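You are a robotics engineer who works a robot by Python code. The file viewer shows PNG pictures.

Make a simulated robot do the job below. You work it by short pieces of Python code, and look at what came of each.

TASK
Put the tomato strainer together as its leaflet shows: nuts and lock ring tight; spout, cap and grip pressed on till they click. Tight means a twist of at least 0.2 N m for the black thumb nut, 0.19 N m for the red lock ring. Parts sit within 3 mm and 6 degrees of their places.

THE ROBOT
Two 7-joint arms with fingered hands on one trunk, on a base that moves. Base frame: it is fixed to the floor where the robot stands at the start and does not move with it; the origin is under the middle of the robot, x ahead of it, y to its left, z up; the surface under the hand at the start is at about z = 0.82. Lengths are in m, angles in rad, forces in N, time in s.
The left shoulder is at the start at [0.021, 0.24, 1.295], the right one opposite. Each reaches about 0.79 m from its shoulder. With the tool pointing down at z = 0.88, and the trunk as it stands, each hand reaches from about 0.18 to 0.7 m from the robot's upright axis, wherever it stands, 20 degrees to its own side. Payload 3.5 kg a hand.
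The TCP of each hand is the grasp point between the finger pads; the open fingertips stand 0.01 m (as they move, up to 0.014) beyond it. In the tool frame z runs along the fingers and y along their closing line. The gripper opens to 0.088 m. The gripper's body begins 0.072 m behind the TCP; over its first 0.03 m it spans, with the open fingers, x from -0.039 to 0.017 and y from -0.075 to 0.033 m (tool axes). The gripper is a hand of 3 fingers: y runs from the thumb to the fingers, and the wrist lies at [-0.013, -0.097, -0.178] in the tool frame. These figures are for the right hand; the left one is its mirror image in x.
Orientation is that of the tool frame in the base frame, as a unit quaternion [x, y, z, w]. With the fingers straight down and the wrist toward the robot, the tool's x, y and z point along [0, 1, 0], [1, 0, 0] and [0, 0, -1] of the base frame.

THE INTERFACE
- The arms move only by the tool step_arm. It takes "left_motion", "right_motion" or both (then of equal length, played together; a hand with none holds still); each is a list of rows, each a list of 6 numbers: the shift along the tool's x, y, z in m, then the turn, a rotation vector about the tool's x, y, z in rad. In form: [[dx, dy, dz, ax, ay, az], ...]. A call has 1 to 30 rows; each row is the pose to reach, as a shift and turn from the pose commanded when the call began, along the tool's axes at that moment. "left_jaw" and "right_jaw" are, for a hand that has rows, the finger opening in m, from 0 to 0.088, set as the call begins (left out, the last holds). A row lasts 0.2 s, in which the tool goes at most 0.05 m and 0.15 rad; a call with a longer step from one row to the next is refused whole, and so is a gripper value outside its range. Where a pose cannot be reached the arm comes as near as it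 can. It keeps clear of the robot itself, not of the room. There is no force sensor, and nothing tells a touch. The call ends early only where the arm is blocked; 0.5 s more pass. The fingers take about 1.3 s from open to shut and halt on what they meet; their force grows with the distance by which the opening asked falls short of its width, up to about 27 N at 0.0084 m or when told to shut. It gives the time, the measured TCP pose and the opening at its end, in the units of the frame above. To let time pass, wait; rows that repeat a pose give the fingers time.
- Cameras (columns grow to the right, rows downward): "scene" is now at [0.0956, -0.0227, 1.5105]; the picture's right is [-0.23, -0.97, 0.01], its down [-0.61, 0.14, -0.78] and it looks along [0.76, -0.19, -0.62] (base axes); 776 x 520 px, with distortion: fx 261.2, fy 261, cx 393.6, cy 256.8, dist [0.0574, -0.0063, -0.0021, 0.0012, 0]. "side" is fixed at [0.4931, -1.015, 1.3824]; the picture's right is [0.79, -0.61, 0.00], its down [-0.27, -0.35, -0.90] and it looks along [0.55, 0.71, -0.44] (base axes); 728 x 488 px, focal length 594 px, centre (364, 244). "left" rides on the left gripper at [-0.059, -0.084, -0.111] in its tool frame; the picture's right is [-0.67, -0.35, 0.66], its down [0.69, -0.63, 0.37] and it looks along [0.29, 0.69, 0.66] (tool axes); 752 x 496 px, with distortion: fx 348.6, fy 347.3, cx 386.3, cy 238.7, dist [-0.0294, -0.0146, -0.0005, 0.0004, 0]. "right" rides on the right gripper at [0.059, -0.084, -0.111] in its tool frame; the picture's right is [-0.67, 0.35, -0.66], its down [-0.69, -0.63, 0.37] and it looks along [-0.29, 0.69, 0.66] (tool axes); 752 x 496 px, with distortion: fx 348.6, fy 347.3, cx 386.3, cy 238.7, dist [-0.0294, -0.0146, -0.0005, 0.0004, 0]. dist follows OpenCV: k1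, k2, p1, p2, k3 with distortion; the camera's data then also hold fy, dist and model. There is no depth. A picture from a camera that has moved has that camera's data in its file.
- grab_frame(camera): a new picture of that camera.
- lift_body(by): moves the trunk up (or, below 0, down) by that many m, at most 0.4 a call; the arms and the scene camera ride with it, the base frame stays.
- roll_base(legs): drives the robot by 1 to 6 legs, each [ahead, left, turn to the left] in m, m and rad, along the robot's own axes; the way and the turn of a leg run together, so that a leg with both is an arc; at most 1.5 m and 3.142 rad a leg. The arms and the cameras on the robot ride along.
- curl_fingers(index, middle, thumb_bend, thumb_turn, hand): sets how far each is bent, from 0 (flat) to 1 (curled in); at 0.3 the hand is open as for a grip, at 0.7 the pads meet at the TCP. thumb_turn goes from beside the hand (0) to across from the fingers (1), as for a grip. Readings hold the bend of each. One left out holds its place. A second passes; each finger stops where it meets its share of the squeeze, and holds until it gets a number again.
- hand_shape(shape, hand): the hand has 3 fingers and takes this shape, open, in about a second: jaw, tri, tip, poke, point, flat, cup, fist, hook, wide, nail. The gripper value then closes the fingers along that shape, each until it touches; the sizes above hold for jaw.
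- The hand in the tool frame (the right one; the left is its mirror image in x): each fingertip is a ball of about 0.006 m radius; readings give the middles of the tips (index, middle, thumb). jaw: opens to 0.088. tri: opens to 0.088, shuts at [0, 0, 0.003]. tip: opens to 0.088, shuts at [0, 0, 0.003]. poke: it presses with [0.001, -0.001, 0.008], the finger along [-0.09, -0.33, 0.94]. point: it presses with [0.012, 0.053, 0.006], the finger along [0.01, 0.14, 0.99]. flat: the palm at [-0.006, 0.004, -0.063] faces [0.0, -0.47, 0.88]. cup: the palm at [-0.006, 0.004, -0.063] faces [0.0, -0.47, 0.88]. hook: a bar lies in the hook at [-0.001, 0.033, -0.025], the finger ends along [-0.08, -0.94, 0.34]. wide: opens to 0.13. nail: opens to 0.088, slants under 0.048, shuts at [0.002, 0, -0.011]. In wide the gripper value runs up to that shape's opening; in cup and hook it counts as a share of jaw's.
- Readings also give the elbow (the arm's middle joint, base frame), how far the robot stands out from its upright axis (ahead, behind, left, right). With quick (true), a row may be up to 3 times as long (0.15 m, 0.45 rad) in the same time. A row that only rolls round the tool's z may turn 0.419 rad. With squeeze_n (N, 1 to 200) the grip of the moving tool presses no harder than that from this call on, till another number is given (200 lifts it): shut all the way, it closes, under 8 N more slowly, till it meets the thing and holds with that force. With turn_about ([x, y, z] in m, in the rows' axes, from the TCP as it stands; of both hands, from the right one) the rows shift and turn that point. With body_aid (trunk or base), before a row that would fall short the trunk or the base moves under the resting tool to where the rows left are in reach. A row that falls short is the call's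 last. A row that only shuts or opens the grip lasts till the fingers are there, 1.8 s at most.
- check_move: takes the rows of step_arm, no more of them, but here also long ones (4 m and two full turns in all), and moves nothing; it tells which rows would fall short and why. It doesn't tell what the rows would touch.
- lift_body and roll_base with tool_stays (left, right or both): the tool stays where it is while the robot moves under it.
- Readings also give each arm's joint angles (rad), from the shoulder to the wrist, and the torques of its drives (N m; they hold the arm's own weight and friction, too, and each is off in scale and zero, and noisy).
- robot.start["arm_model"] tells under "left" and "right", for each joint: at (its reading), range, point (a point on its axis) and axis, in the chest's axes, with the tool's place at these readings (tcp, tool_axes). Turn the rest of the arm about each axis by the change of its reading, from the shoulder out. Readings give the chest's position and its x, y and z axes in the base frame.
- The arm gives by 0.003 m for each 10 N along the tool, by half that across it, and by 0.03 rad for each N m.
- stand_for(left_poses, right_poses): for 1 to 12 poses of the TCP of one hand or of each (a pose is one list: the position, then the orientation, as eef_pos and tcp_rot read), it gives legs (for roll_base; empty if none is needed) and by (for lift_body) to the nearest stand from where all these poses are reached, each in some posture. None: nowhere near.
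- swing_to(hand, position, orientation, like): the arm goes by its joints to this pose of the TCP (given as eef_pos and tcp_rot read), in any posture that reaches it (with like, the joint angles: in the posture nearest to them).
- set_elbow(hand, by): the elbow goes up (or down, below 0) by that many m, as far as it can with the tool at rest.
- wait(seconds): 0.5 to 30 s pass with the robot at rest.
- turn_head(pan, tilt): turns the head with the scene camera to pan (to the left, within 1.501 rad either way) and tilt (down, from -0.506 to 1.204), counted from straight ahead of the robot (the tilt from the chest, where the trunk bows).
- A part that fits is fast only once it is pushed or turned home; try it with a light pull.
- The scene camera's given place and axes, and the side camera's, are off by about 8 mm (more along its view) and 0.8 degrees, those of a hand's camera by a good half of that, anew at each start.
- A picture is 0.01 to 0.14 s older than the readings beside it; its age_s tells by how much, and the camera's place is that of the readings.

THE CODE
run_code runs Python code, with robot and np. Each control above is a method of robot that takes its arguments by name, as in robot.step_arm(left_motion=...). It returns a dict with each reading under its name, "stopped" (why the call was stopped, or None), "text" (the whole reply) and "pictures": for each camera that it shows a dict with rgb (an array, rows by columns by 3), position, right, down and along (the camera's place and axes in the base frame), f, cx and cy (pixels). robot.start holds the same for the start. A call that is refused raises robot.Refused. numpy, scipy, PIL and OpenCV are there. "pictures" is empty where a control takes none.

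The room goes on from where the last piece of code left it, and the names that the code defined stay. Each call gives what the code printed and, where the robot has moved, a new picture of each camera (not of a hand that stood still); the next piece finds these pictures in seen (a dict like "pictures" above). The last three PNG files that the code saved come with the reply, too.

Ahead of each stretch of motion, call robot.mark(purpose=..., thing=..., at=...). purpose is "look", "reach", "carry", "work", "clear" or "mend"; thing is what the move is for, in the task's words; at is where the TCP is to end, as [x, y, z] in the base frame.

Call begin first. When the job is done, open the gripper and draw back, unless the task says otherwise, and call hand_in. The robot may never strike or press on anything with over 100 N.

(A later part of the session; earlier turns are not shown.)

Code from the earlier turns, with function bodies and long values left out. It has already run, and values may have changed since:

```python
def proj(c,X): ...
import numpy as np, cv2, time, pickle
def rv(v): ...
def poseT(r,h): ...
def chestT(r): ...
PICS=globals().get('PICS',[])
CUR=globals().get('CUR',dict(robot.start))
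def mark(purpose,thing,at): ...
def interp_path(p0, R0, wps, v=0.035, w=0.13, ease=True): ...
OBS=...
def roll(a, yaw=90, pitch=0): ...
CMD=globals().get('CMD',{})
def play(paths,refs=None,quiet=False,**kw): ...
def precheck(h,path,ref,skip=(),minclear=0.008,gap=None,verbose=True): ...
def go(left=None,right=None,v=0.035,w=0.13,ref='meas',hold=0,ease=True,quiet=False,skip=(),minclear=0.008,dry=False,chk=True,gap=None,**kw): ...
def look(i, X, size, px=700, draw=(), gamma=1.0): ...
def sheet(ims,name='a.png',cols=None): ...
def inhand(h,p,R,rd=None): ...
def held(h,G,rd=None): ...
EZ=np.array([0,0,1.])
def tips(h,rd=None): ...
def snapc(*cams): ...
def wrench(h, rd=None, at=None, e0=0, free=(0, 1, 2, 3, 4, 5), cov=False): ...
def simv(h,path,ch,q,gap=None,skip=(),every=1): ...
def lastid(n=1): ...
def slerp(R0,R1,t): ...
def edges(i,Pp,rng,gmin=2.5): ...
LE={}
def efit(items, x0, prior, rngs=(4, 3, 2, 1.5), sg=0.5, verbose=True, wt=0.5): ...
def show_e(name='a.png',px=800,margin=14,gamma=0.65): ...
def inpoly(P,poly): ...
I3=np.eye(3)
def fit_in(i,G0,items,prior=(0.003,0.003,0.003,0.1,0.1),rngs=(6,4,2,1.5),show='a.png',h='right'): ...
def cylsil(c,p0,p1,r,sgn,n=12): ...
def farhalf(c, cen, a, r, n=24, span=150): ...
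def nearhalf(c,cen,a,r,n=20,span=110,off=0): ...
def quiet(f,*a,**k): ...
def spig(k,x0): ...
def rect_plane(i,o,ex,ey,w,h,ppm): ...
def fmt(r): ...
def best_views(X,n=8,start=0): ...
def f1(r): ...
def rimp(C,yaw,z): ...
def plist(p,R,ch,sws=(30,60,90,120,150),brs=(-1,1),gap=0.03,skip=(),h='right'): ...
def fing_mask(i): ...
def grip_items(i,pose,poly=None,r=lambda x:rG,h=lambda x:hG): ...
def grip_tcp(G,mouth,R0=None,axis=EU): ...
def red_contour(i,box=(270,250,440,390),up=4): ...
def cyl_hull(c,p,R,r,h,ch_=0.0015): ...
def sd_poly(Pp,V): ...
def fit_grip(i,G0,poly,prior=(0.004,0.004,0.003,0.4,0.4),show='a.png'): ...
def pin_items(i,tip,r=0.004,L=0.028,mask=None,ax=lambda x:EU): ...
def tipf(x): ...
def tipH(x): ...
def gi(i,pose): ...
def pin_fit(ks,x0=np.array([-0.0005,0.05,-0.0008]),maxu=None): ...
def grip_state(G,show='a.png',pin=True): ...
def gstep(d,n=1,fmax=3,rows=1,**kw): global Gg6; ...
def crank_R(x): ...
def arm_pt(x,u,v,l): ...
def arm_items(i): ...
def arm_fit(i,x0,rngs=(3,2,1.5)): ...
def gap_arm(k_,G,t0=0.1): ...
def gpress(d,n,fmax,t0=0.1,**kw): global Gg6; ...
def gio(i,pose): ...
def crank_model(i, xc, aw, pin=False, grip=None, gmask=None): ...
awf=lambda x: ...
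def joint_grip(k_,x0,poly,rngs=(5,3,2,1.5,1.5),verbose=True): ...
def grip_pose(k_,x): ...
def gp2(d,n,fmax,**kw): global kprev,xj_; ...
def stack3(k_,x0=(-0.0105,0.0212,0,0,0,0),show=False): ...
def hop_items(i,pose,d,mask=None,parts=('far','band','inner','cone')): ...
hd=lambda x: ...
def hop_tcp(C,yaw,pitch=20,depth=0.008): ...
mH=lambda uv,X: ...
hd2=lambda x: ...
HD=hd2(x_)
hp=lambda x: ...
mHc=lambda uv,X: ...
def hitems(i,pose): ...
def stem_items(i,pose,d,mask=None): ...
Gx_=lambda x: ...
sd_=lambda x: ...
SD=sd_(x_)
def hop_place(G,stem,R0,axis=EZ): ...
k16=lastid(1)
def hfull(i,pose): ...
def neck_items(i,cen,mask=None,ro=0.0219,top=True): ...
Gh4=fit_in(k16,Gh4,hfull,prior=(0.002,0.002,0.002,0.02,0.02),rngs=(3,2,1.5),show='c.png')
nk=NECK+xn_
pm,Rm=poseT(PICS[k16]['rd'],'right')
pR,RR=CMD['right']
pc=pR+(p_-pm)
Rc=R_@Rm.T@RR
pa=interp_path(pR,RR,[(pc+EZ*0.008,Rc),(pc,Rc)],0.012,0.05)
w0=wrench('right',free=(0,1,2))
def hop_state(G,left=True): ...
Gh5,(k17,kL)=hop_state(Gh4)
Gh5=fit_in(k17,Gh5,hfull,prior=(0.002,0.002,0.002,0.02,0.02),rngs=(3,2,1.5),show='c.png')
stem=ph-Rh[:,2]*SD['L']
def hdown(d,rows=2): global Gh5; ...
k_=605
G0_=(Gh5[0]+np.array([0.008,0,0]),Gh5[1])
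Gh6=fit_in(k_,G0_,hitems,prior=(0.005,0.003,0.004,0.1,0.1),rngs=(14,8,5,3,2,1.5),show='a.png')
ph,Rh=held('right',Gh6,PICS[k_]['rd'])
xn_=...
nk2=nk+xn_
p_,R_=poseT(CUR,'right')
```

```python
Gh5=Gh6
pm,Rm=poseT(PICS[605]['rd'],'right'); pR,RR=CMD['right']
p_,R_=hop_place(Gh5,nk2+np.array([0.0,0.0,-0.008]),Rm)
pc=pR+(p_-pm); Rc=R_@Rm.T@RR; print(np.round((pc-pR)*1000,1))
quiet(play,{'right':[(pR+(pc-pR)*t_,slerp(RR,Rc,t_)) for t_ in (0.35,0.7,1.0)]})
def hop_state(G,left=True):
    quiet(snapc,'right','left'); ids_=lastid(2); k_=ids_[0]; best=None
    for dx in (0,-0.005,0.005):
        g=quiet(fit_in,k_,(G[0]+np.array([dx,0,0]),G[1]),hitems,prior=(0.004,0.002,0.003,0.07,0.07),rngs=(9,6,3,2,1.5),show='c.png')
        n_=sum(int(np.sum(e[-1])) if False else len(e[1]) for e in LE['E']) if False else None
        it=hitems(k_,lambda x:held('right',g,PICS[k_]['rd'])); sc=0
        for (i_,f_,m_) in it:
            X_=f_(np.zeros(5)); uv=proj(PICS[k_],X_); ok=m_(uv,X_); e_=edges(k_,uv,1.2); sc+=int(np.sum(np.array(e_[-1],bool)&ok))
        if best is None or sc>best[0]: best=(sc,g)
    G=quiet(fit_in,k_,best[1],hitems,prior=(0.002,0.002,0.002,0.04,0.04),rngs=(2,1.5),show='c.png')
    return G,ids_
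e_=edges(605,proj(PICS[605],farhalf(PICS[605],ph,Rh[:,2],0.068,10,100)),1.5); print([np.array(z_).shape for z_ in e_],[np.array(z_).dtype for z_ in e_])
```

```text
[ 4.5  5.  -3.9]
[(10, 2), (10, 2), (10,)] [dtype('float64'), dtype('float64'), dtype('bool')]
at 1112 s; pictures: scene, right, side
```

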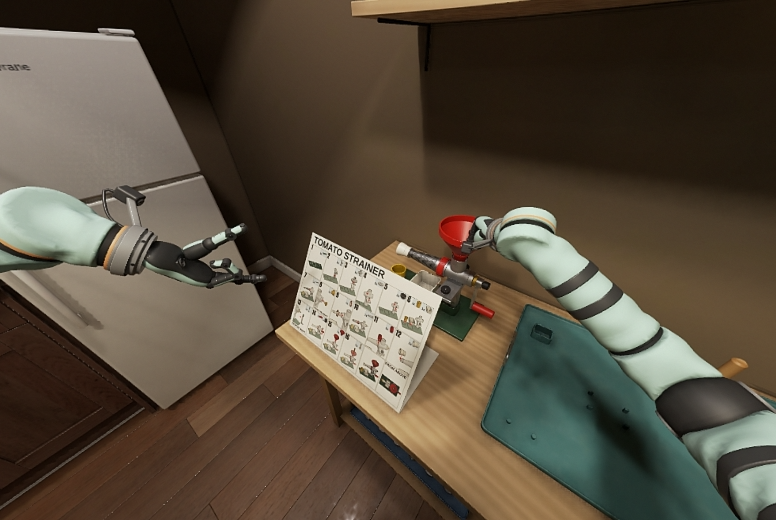

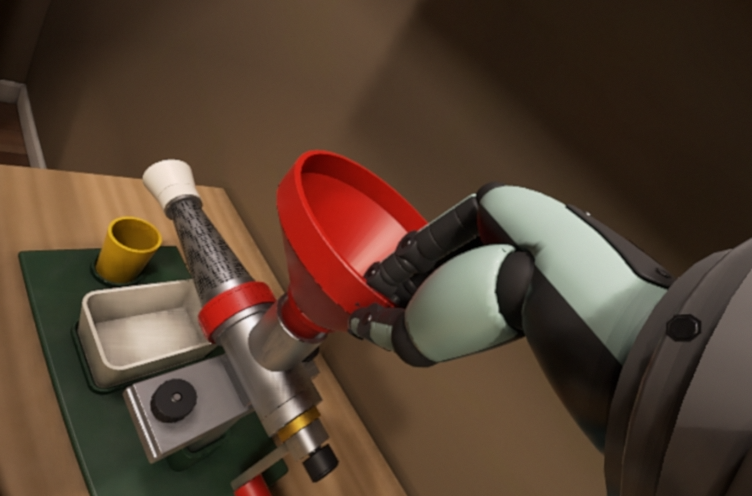

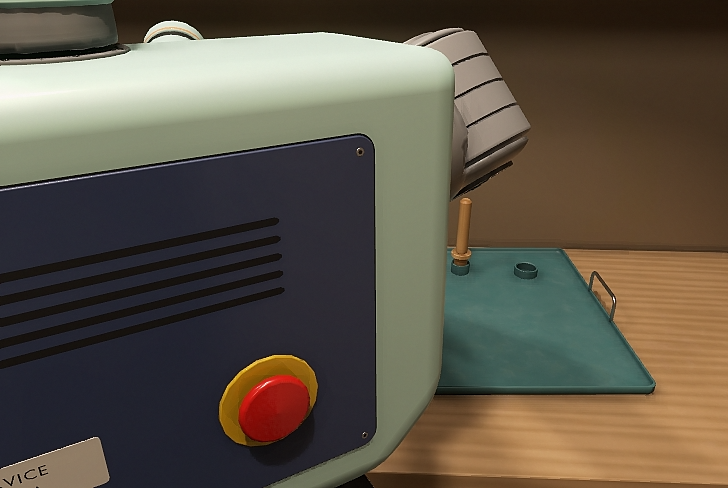

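```python
def hrep():
    global Gh5
    F=wrench('right',free=(0,1,2))[:3]-w0[:3]
    Gh5,(k_,kl_)=hop_state(Gh5)
    ph,Rh=held('right',Gh5,PICS[k_]['rd']); print(k_,'F',np.round(F,1),'rim-neck',np.round((ph-nk2)*1000,1),'axis',np.round(Rh[:,2],3),'stem-neck',np.round((ph-Rh[:,2]*SD['L']-nk2)*1000,1))
    sheet([look(k_,nk2,0.09,px=600,gamma=0.6),look(kl_,nk2,0.09,px=600,gamma=0.6)],'b.png',2)
    return k_,kl_
k18,kL=hrep()
```

```text
607 F [ 0.2 -0.2  0.7] rim-neck [ 0.8  0.8 91.5] axis [0.009 0.017 1.   ] stem-neck [-0.1 -0.9 -9.2]
at 1112 s; pictures: c.png, b.png
```

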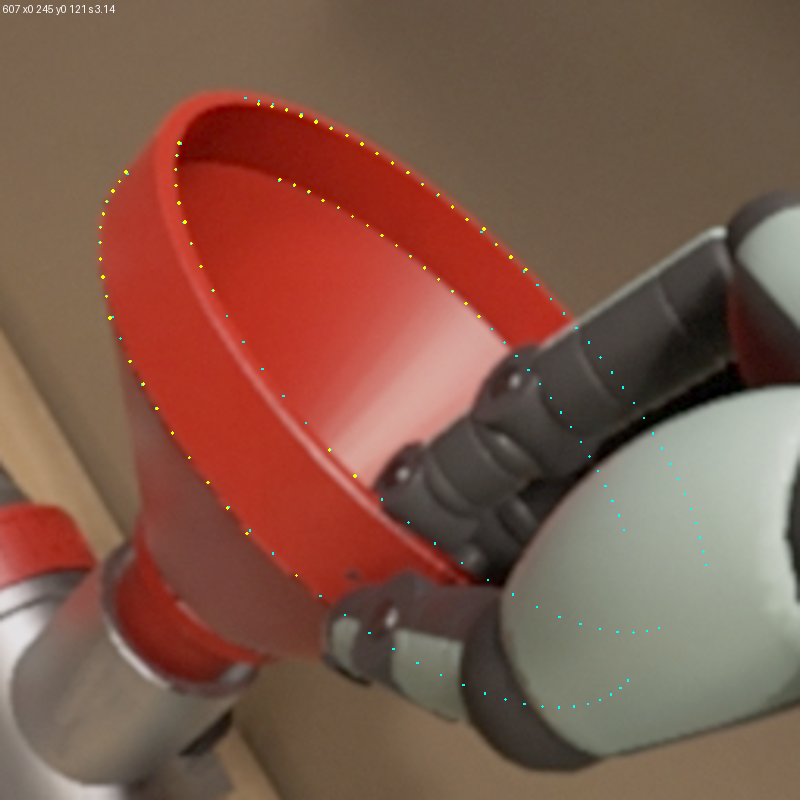

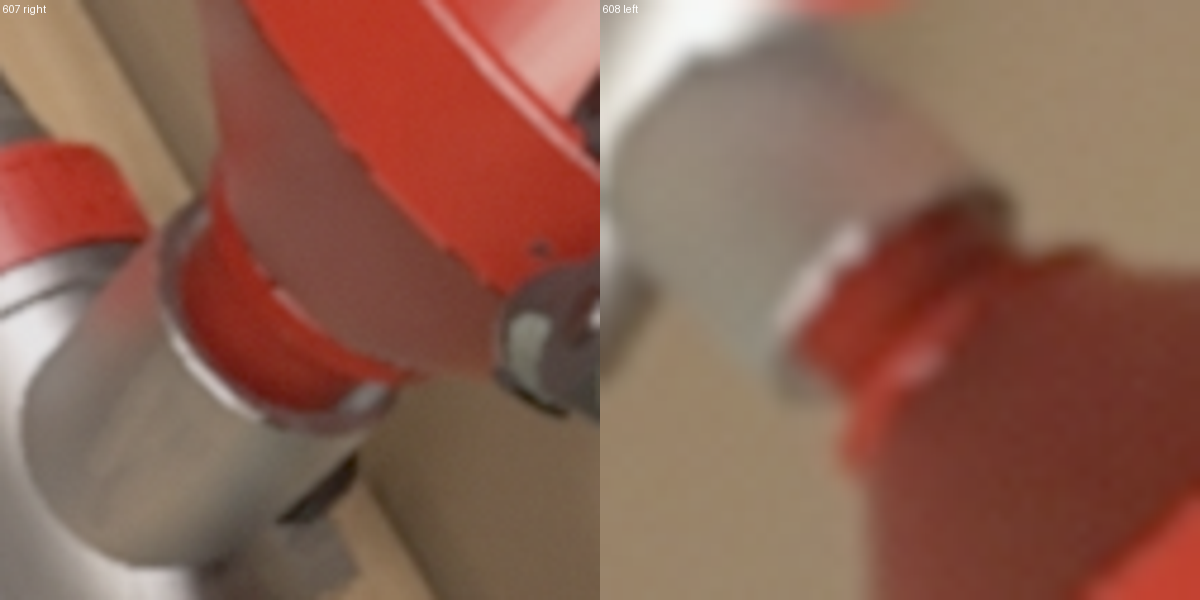

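```python
pR,RR=CMD['right']
quiet(play,{'right':[(pR+np.array([-0.0003,-0.0003,-z_]),RR) for z_ in (0.004,0.008,0.011,0.013)]})
k18,kL=hrep()
```

```text
609 F [ 0.7 -0.7  0.6] rim-neck [ 2.3 -1.3 78.7] axis [0.023 0.015 1.   ] stem-neck [ -0.1  -2.7 -21.9]
at 1113 s; pictures: scene, right, side, c.png, b.png
```

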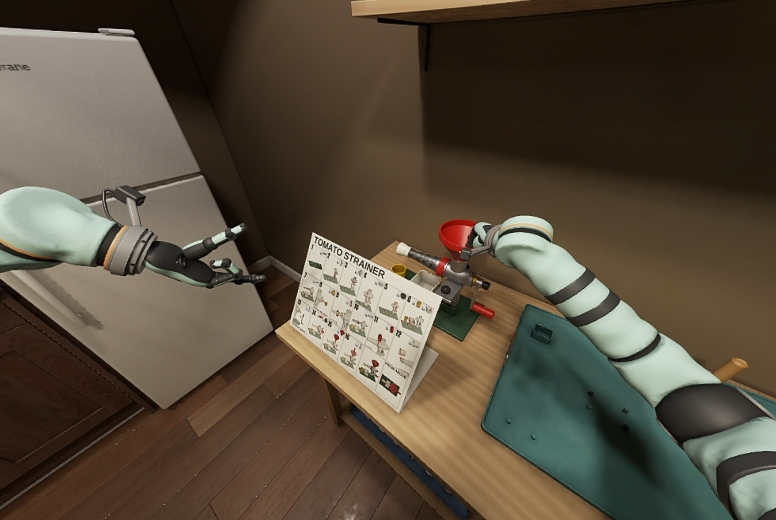

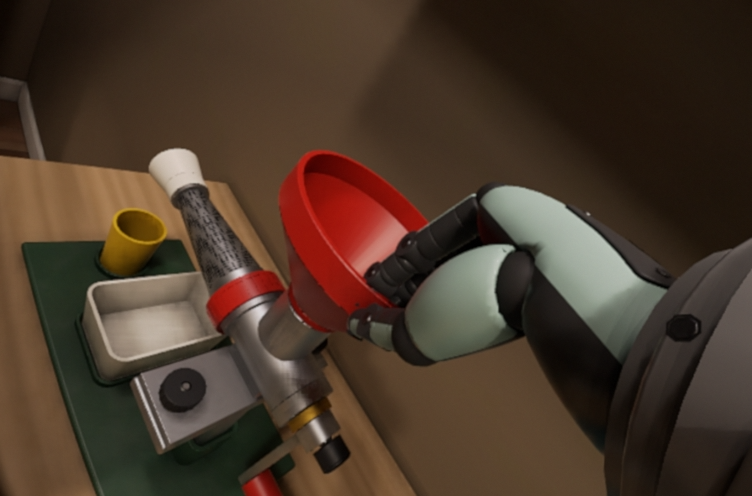

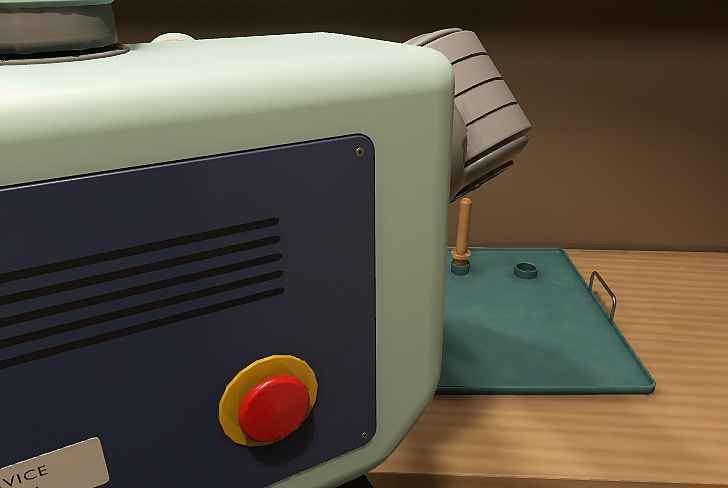

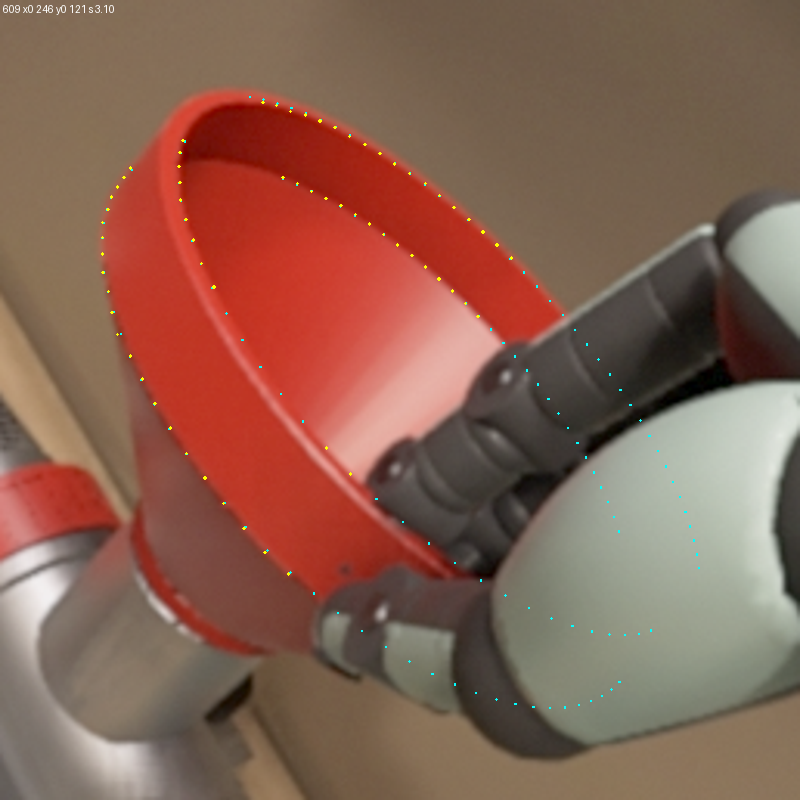

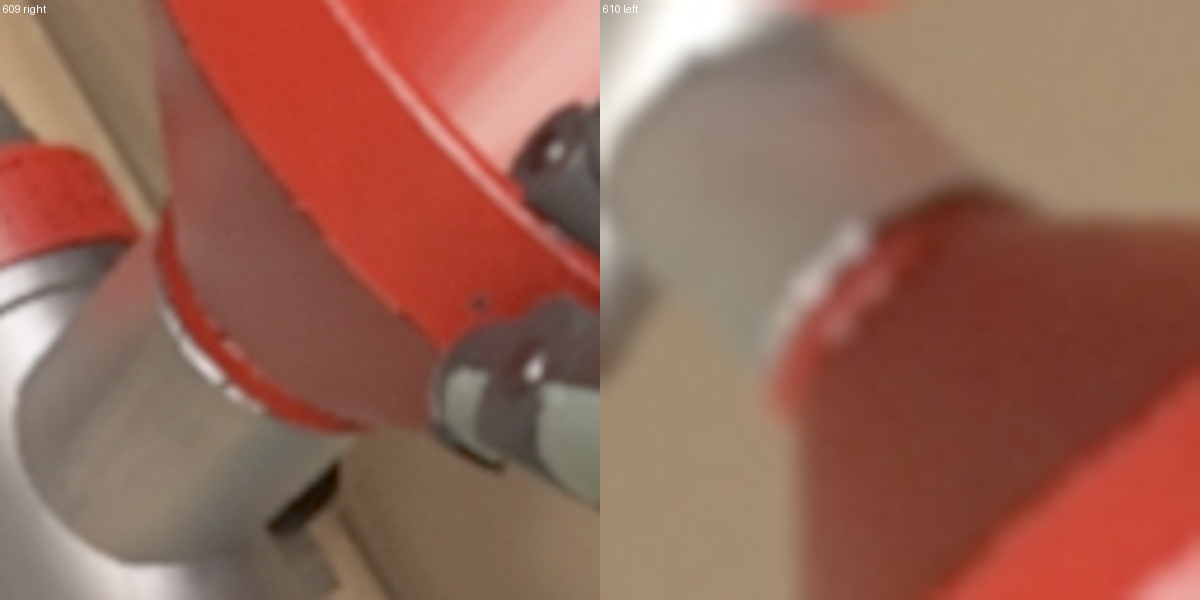

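```python
pR,RR=CMD['right']
quiet(play,{'right':[(pR+np.array([-0.0005,0.0,-z_]),RR) for z_ in (0.002,0.0035)]})
k18,kL=hrep()
```

```text
611 F [ 0.9 -0.9  0.2] rim-neck [ 1.5 -1.  75.4] axis [0.014 0.01  1.   ] stem-neck [  0.1  -2.  -25.3]
at 1114 s; pictures: scene, side, c.png, b.png
```

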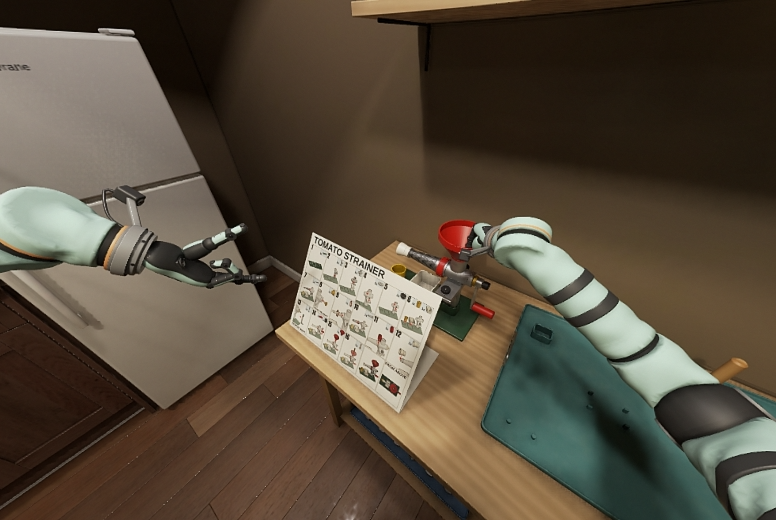

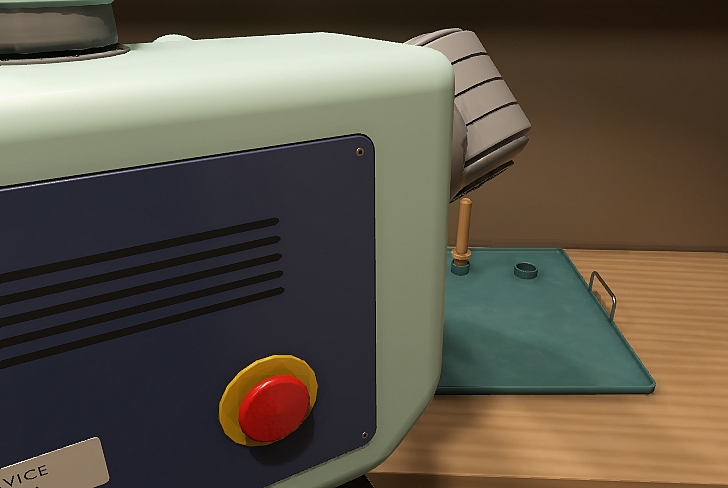

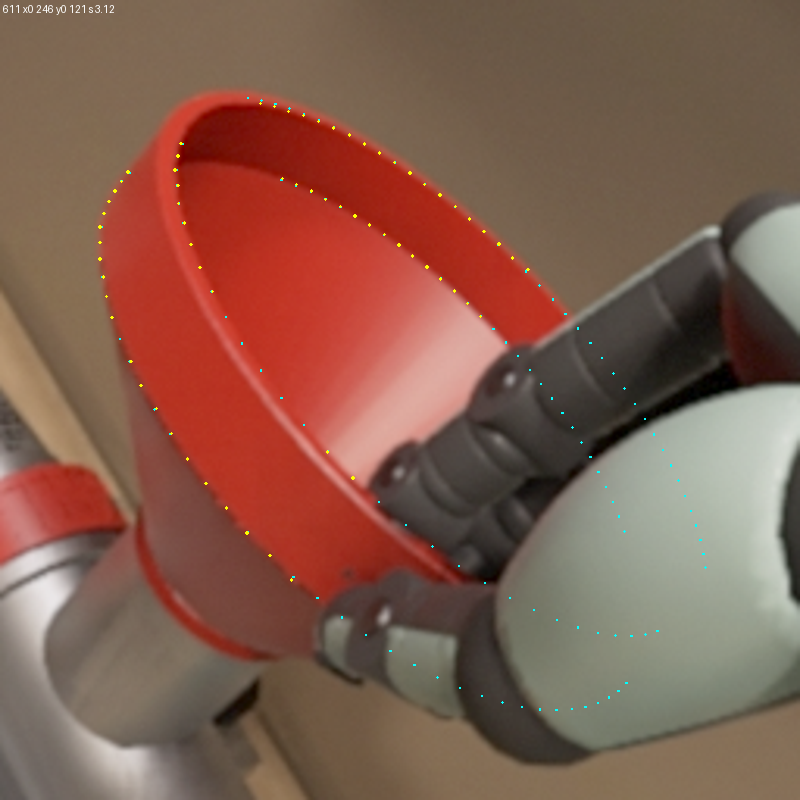

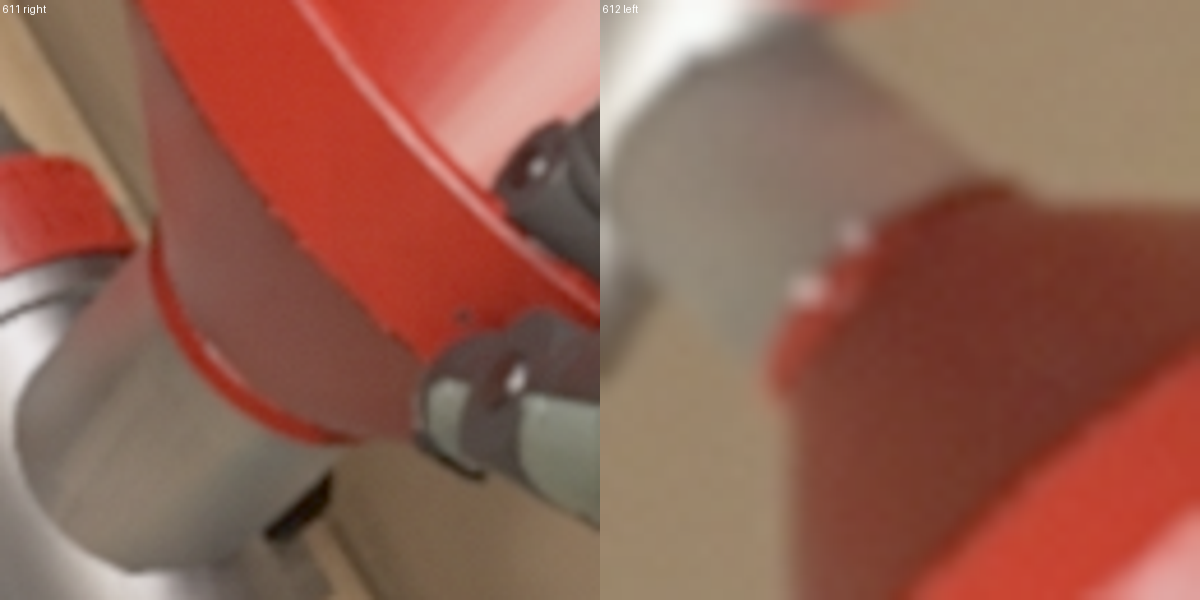

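```python
pR,RR=CMD['right']; p1=pR-EZ*0.001
mark('clear','red hopper',p1+EZ*0.045)
pa=[(p1,RR)]*4+interp_path(p1,RR,[(p1+EZ*0.045,RR)],0.015,0.1)
play({'right':pa},right_jaw=0.03)
quiet(snapc,'right','left'); k19,kL=lastid(2)
polyHo=[(362,262),(410,210),(480,175),(620,200),(620,420),(345,420),(345,380),(326,360),(330,338),(340,330),(396,330),(404,318),(398,302),(380,296),(364,280)]
mHo=lambda uv,X:~inpoly(uv,polyHo)
hpose=lambda x:(nk2+np.array([0,0,0.075])+x[:3],rv(np.r_[x[3:5],0]))
x_=efit(hop_items(k19,hpose,lambda x:HD,mask=mHo,parts=('far','band','inner','kink')),np.zeros(5),(0.003,0.003,0.003,0.03,0.03),rngs=(6,4,3,2,1.5)); show_e('a.png')
HTOP,HR_=hpose(x_); print(np.round(HTOP,4),np.round(HR_[:,2],3))
sheet([look(k19,nk2,0.09,px=600,gamma=0.6),look(kL,nk2,0.09,px=600,gamma=0.6)],'b.png',2)
```

```text
right t 1116.7 [0.6572 0.3927 1.1604] dp [0.3 0.2 2.3] dr [-1.  1. -1.] gap 0.0307 elb [1.021 0.223 1.156] q [ 1.01  0.57 -0.51  1.63  0.88 -1.53  1.26] chz 1.268
efit [-0.0015 -0.001   0.0002  0.0012 -0.0028] sd [0.44 0.64 0.62 4.14 4.53] n 77 med 0.22
[0.6154 0.4456 1.1232] [-0.003 -0.001  1.   ]
at 1117 s; pictures: scene, right, side, a.png, b.png
```

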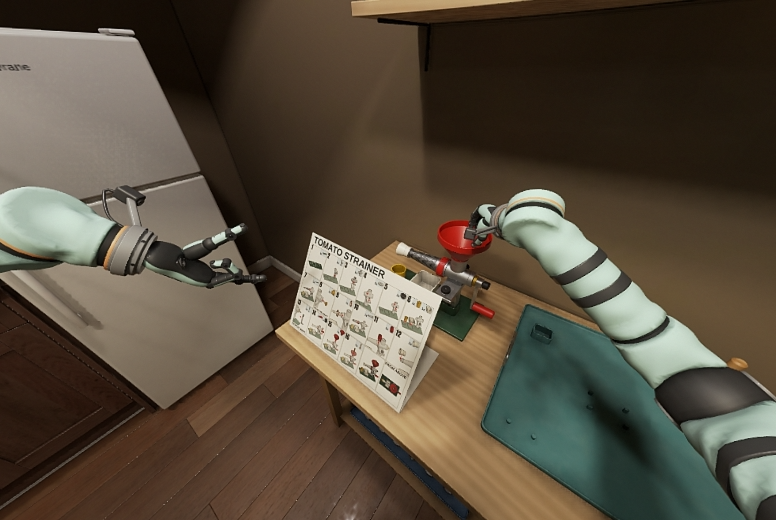

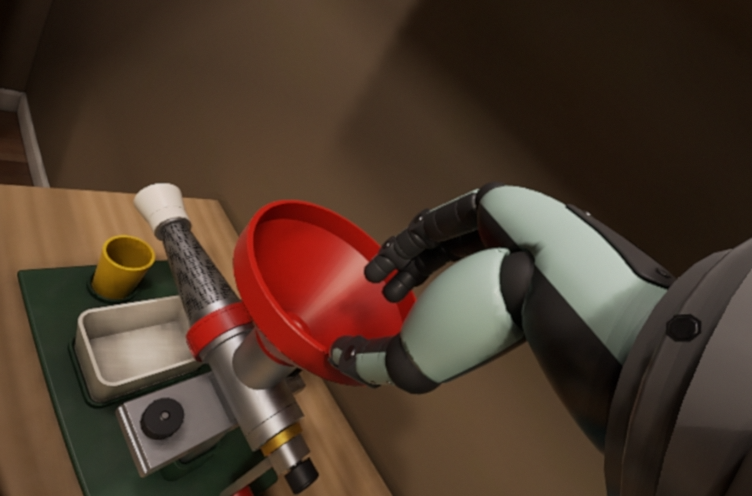

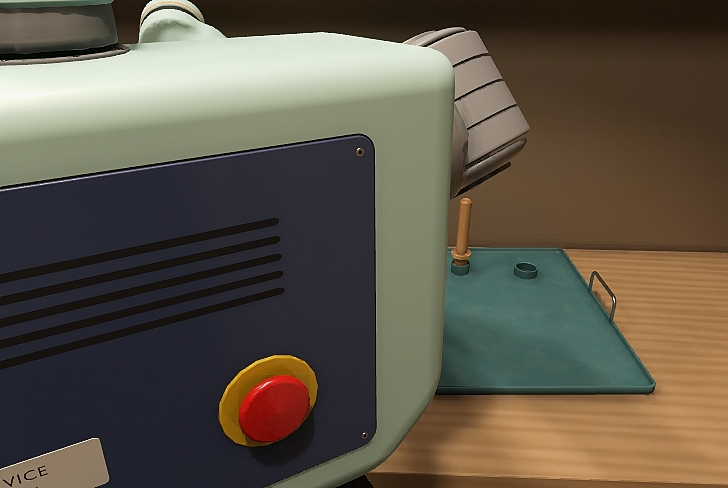

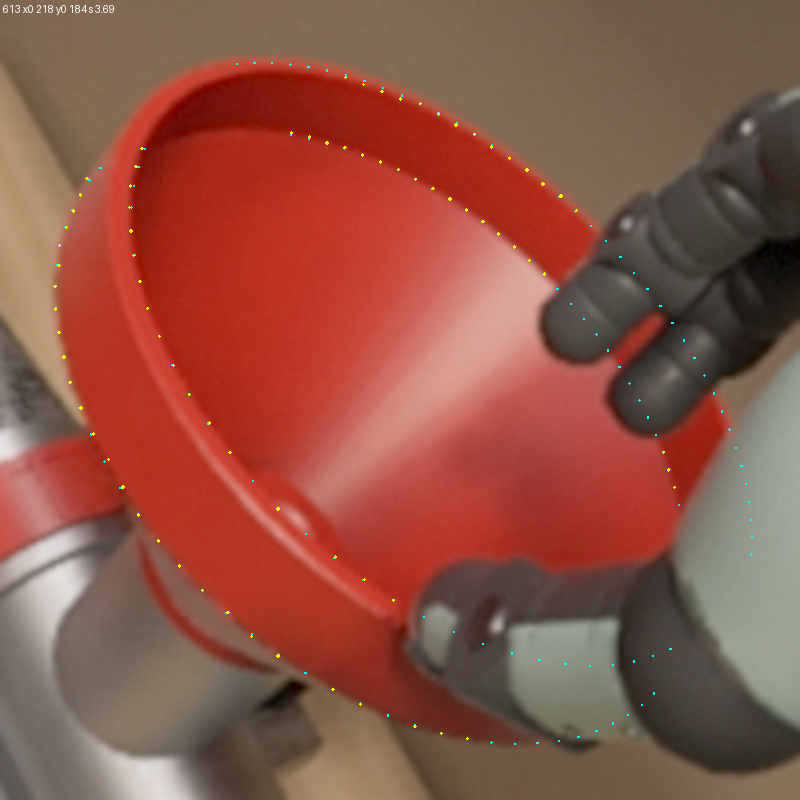

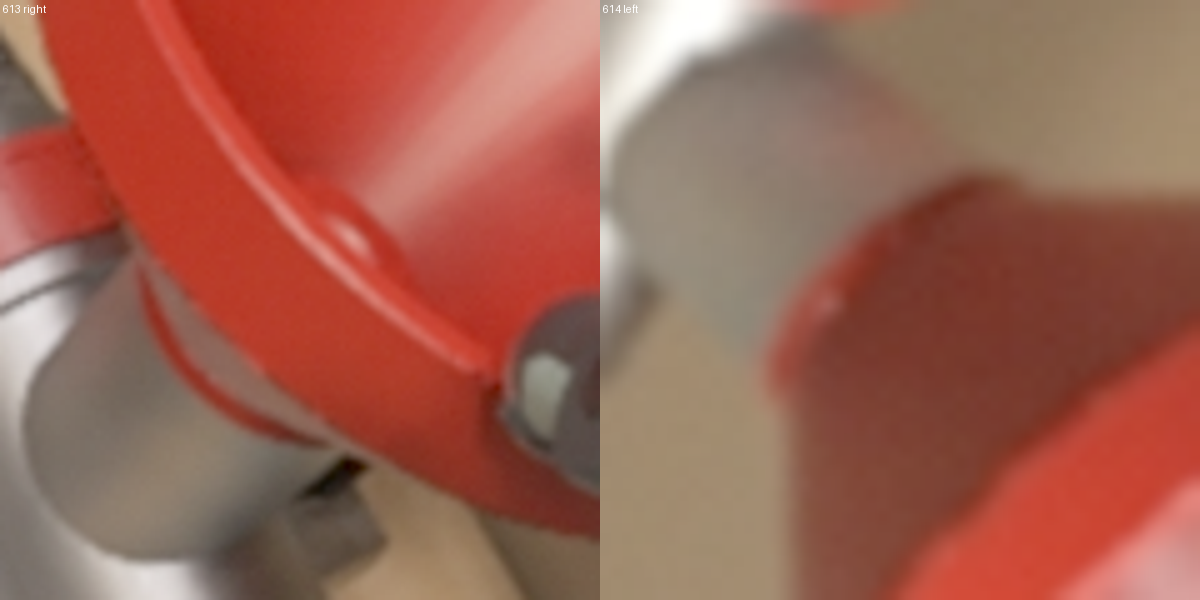

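```python
def push_items(i,pose,d,mask=None,parts=('handle','collar','top','foot')):
    c=PICS[i]; P=lambda x:pose(x)[0]; A=lambda x:pose(x)[1][:,2]; it=[]
    if 'handle' in parts: it+=[(i,(lambda x,s=s:cylsil(c,P(x)-A(x)*0.008,P(x)-A(x)*(d(x)['hc']-0.02),d(x)['r'],s,18)),mask) for s in (1,-1)]
    if 'collar' in parts:
        it.append((i,lambda x:nearhalf(c,P(x)-A(x)*(d(x)['hc']+d(x)['tc']),A(x),d(x)['rc'],24,150),mask))
        it+=[(i,(lambda x,s=s:cylsil(c,P(x)-A(x)*(d(x)['hc']+0.001),P(x)-A(x)*(d(x)['hc']+d(x)['tc']-0.001),d(x)['rc'],s,4)),mask) for s in (1,-1)]
    if 'top' in parts: it.append((i,lambda x:farhalf(c,P(x),A(x),0.006,8,60),mask))
    return it
pd_=lambda x:{'r':0.0102+x[3],'hc':0.115+x[4],'tc':0.007,'rc':0.0182+x[5]}
pp_=lambda x:(np.array([1.1815,0.551,0.9755])+x[:3],I3)
inimg=lambda uv,X:(uv[:,1]>4)
it=sum([push_items(k_,pp_,pd_,mask=inimg) for k_ in (596,600,549,374)],[])
x_=efit(it,np.zeros(6),(0.002,0.002,0.002,0.001,0.004,0.002),rngs=(5,3,2,1.5)); show_e('a.png',px=400)
PT=pp_(x_)[0]; PD=pd_(x_); print(np.round(PT,4),PD)
OBS['hopperA']=('c',HTOP-EZ*0.017,HTOP,0.0685); OBS['hopperM']=('c',HTOP-EZ*0.045,HTOP-EZ*0.017,0.055); OBS['hopperB']=('c',HTOP-EZ*0.075,HTOP-EZ*0.045,0.038)
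ch=chestT(CUR); qR=np.array(CUR['right_joint angles']); pR,RR=CMD['right']
Rq=roll(0,88); pq=PT-EZ*0.012-Rq@np.array([-0.001,0.001,0.003])
wps=[(np.array([0.74,0.385,1.175]),slerp(RR,Rq,0.12)),(np.array([1.10,0.51,1.07]),slerp(RR,Rq,0.88)),(pq+EZ*0.045,Rq)]
pa=interp_path(pR,RR,wps,0.04,0.13); simv('right',pa,ch,qR,0.04,(),3)
```

```text
efit [-0.0001 -0.0005  0.002   0.0006  0.0063 -0.0025] sd [0.06 0.3  0.2  0.06 0.5  0.25] n 229 med 0.25
[1.1814 0.5505 0.9775] {'r': np.float64(0.01078190011836494), 'hc': np.float64(0.12125818201102026), 'tc': 0.007, 'rc': np.float64(0.01570708517193972)}
0 [0.676 0.391 1.162] e 0.000 [ 0.98  0.6  -0.48  1.68  0.92 -1.57  1.28] m j4 0.84 sw 51 hopperA/finger 37 hopperM/finger 55
3 [0.787 0.401 1.161] e 0.000 [ 0.82  0.81 -0.33  1.88  1.12 -1.75  1.37] m j4 0.63 sw 51 hopperA/finger 93 hopperM/finger 113
6 [0.894 0.438 1.13 ] e 0.000 [ 0.62  0.98 -0.19  1.86  1.2  -1.7   1.3 ] m j4 0.65 sw 54 wall/finger 188 hopperA/finger 192
9 [1.001 0.476 1.099] e 0.000 [ 0.45  1.1  -0.06  1.73  1.25 -1.61  1.17] m j4 0.79 sw 57 wall/finger 148 pusher/finger 204
12 [1.106 0.513 1.066] e 0.000 [ 0.38  1.15  0.02  1.47  1.26 -1.5   0.97] m j4 1.05 sw 60 pusher/finger 96 wall/finger 109
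15 [1.18  0.55  1.014] e 0.000 [ 0.43  1.11  0.01  1.1   1.19 -1.31  0.68] m j4 1.06 sw 57 pusher/finger 28 wall/finger 71
at 1117 s; pictures: a.png
```

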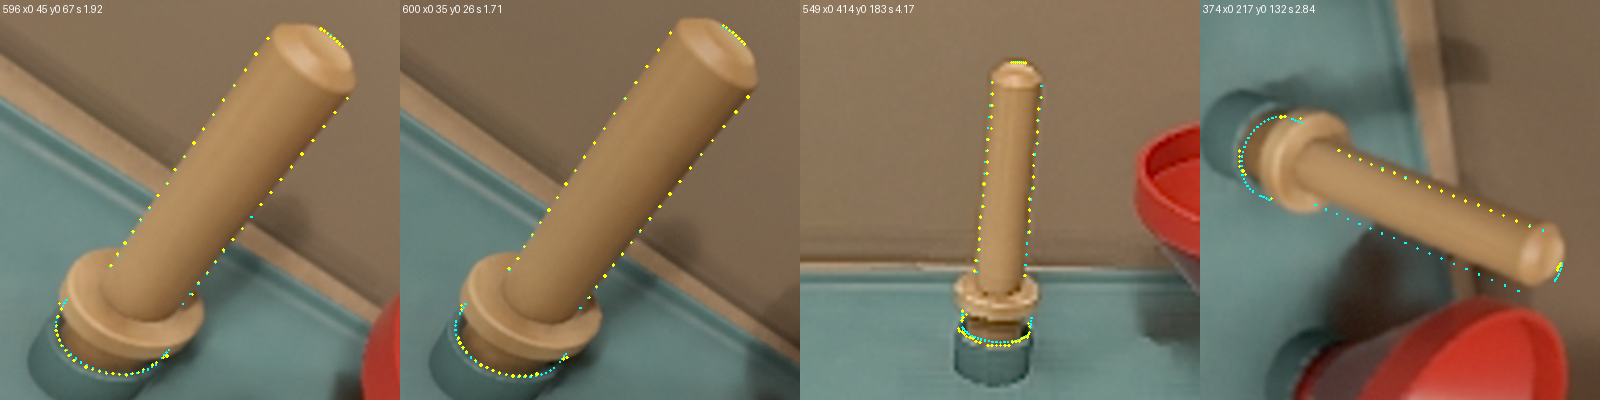

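```python
Rq=roll(0,88); pq=PT-EZ*0.02-Rq@np.array([-0.001,0.001,0.003])
wps=[(np.array([0.74,0.385,1.175]),slerp(RR,Rq,0.12)),(np.array([1.11,0.52,1.06]),slerp(RR,Rq,0.88)),(pq+EZ*0.052,Rq)]
mark('reach','wooden pusher',pq)
go(right=wps,v=0.04,w=0.13,ref='cmd',gap=0.044,right_jaw=0.044)
quiet(snapc,'right'); k20=lastid(1)
polyPo=[(362,262),(410,205),(480,175),(620,200),(620,420),(345,420),(345,392),(318,378),(320,352),(338,344),(396,336),(404,318),(402,298),(380,294),(364,280)]
mPo=lambda uv,X:~inpoly(uv,polyPo)
PD.update(hc=0.108,rc=0.019,tc=0.007)
pd_=lambda x:{'r':PD['r'],'hc':0.108+x[3],'tc':0.007,'rc':0.019+x[4]}
x_=efit(push_items(k20,lambda x:(PT+x[:3],I3),pd_,mask=mPo),np.zeros(5),(0.002,0.002,0.001,0.003,0.002),rngs=(5,3,2,1.5)); show_e('a.png'); print(PT+x_[:3],pd_(x_))
```

```text
right n 16 err 0.0000 margin j4 0.63 | q [ 0.43  1.11  0.    1.1   1.19 -1.3   0.68] elb [1.237 0.17  1.162] | pusher/finger 28 hopperA/finger 38 hopperM/finger 55 wall/finger 70
right t 1121.0 [1.1787 0.5529 1.0139] dp [-1.7  3.3  1.4] dr [-2. -5.  0.] gap 0.0428 elb [1.239 0.171 1.169] q [ 0.44  1.13 -0.03  1.1   1.2  -1.3   0.7 ] chz 1.269
efit [-0.0003  0.0027  0.0009  0.0007  0.0001] sd [0.39 0.48 0.81 1.31 0.27] n 71 med 0.22
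[1.1811 0.5533 0.9784] {'r': np.float64(0.01078190011836494), 'hc': np.float64(0.10874570528000126), 'tc': 0.007, 'rc': np.float64(0.019089424481309562)}
at 1121 s; pictures: scene, right, side, a.png
```

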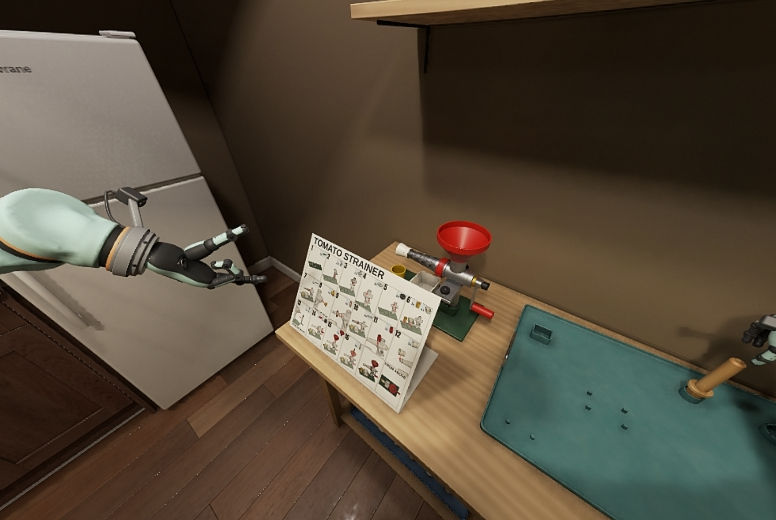

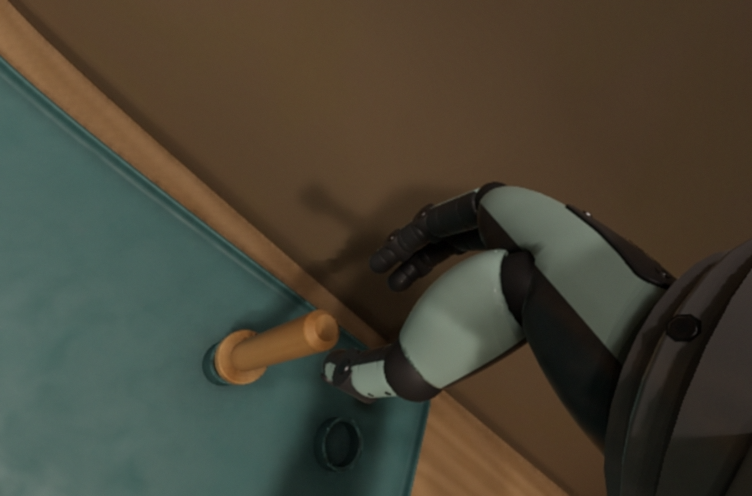

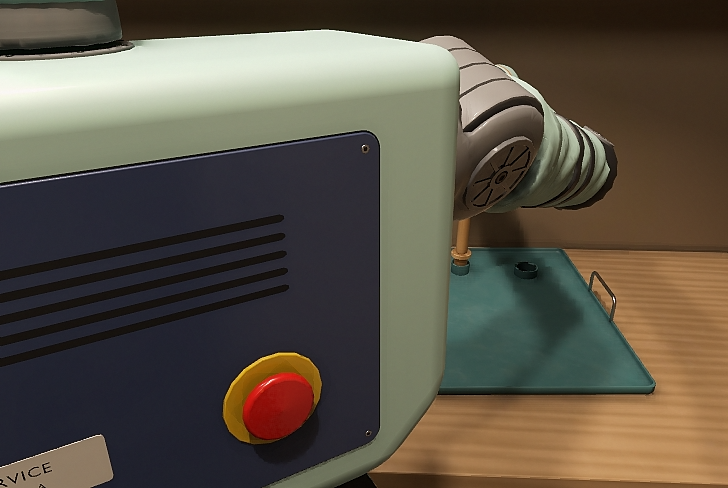

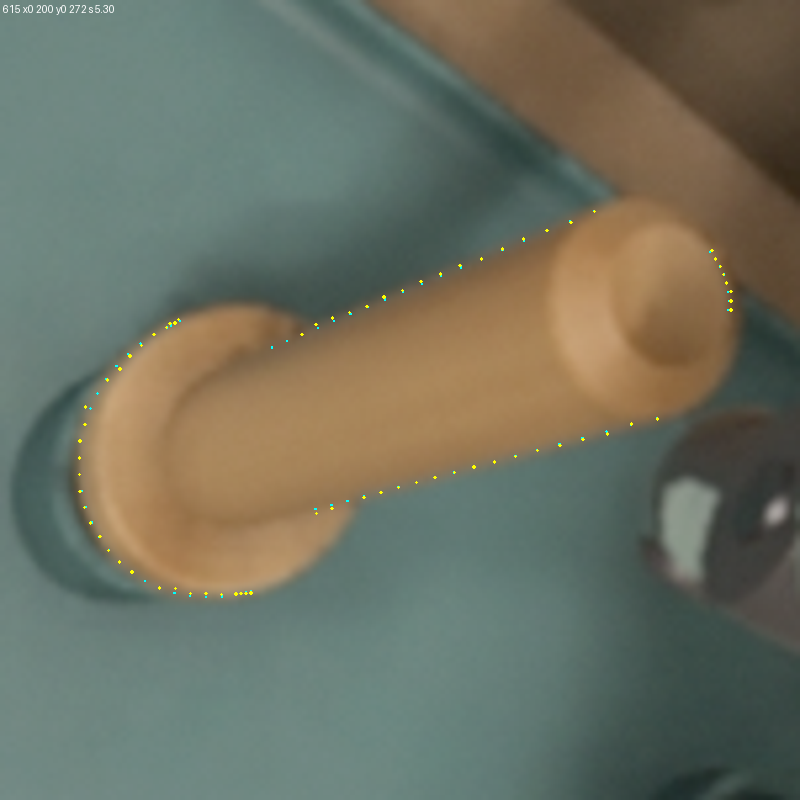

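```python
PT2=PT+x_[:3]; PD=pd_(x_)
pm,Rm=poseT(PICS[k20]['rd'],'right'); pR,RR=CMD['right']
pq=PT2-EZ*0.02-Rq@np.array([-0.001,0.001,0.003]); pc=pR+(pq-pm); Rc=Rq@Rm.T@RR
pa=interp_path(pR,RR,[(pc+EZ*0.03,Rc),(pc,Rc)],0.018,0.1)
precheck('right',pa,CMD['right'],('pusher',),0.01,0.044)
play({'right':pa})
quiet(snapc,'right'); k21=lastid(1)
def pitems(i,pose,mask=None): return push_items(i,pose,lambda x:PD,mask=mask or mPo,parts=('handle','collar'))
Gp0=inhand('right',PT2,I3,PICS[k21]['rd'])
Gp=fit_in(k21,Gp0,pitems,prior=(0.002,0.002,0.001,0.004,0.004),rngs=(5,3,2,1.5))
```

```text
right n 4 err 0.0000 margin j4 0.98 | q [ 0.42  1.05 -0.06  1.02  1.12 -1.14  0.63] elb [1.231 0.168 1.145] | wall/finger 71 tray/finger 122 table/finger 129 hholder/finger 142
right t 1122.2 [1.1799 0.5511 0.9599] dp [-1.6  1.7  0.9] dr [ 3. -2.  2.] gap 0.0428 elb [1.232 0.164 1.149] q [ 0.42  1.06 -0.05  1.03  1.13 -1.15  0.63] chz 1.269
efit [-0.0008 -0.0011 -0.0001  0.0013  0.0005] sd [0.35 0.47 0.91 3.45 3.08] n 58 med 0.28
in hand [-0.0013  0.0011 -0.018 ] [ 0.     0.005 -1.   ] world [1.1819 0.5522 0.9785] axis [ 0.    -0.001  1.   ]
at 1122 s; pictures: scene, right, side, a.png
```

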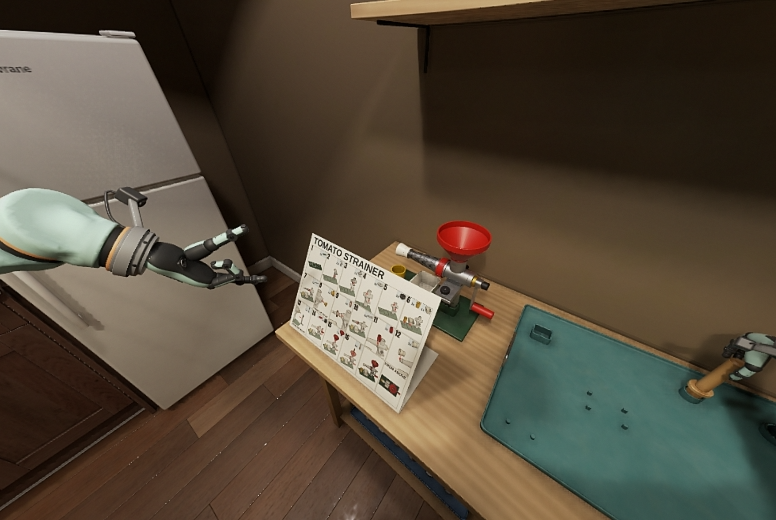

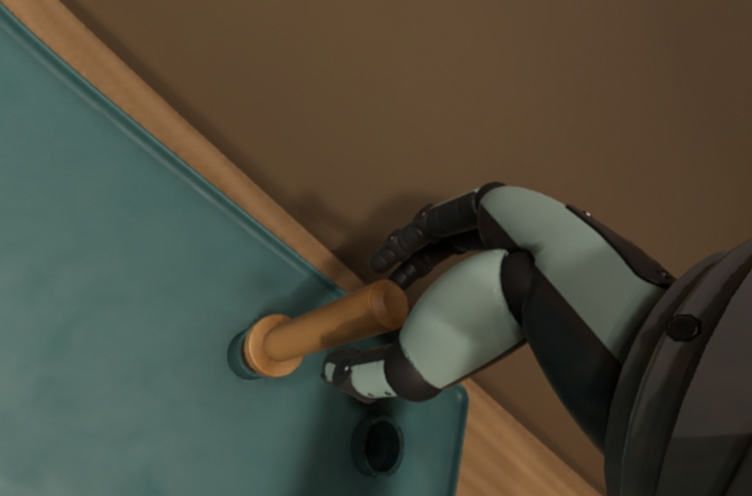

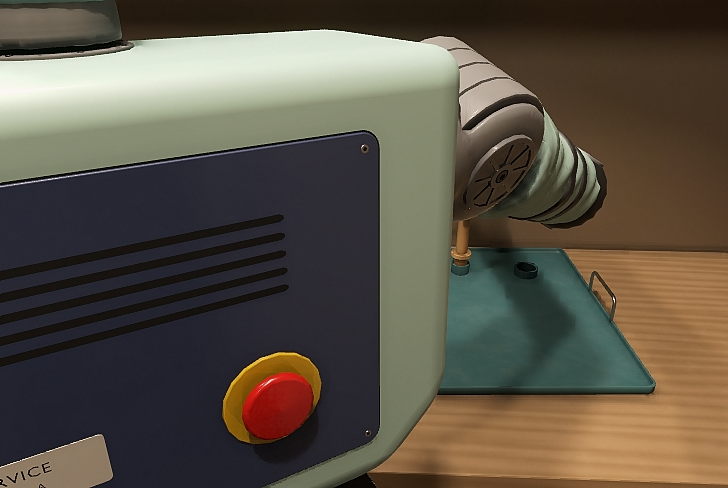

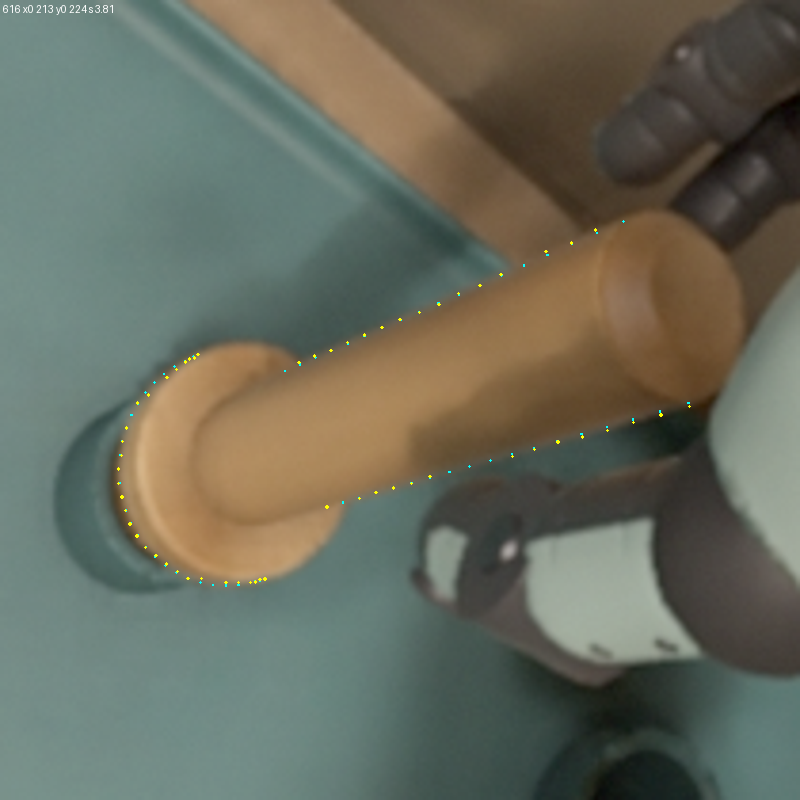

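```python
pR,RR=CMD['right']; p1=pR-RR[:,0]*0.0007
w0=wrench('right',free=(0,1,2))
quiet(play,{'right':[(p1,RR)]*6},right_jaw=0.0,squeeze_n=10)
print('gap',CUR['right_finger_gap'])
mark('carry','wooden pusher',HTOP+EZ*0.03)
play({'right':[(p1+EZ*z_,RR) for z_ in (0.004,0.012,0.022,0.034,0.045)]})
quiet(snapc,'right'); k22=lastid(1)
polyPc=[(352,285),(372,258),(410,205),(480,175),(620,200),(620,420),(345,420),(345,360),(330,345),(334,322),(350,314),(400,312),(404,296),(385,296)]
mPc=lambda uv,X:~inpoly(uv,polyPc)
Gp1=fit_in(k22,Gp,lambda i,pose:pitems(i,pose,mPc),prior=(0.003,0.003,0.001,0.05,0.05),rngs=(8,5,3,2,1.5))
p_,R_=poseT(CUR,'right'); print(np.round((np.array(tips('right',CUR))-p_)@R_*1000,1),CUR['right_bend'])
```

```text
gap 0.0156
right t 1126.3 [1.1814 0.5506 1.0079] dp [-0.9  1.3  3.9] dr [ 5. -2.  0.] gap 0.0156 elb [1.241 0.168 1.164] q [ 0.42  1.12 -0.02  1.11  1.2  -1.27  0.69] chz 1.269
efit [ 0.001  -0.0024  0.0002  0.0037  0.0073] sd [ 1.08  1.72  0.94 15.93 10.78] n 56 med 0.21
in hand [-0.0003 -0.0013 -0.0179] [-0.007  0.001 -1.   ] world [1.1826 0.5493 1.0238] axis [ 0.009 -0.003  1.   ]
[[  6.5  11.9   2.7]
 [-10.3  10.9   3.3]
 [ -0.4 -15.9   2. ]] [0.65, 0.65, 0.61, 1.0]
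at 1126 s; pictures: scene, right, side, a.png
```

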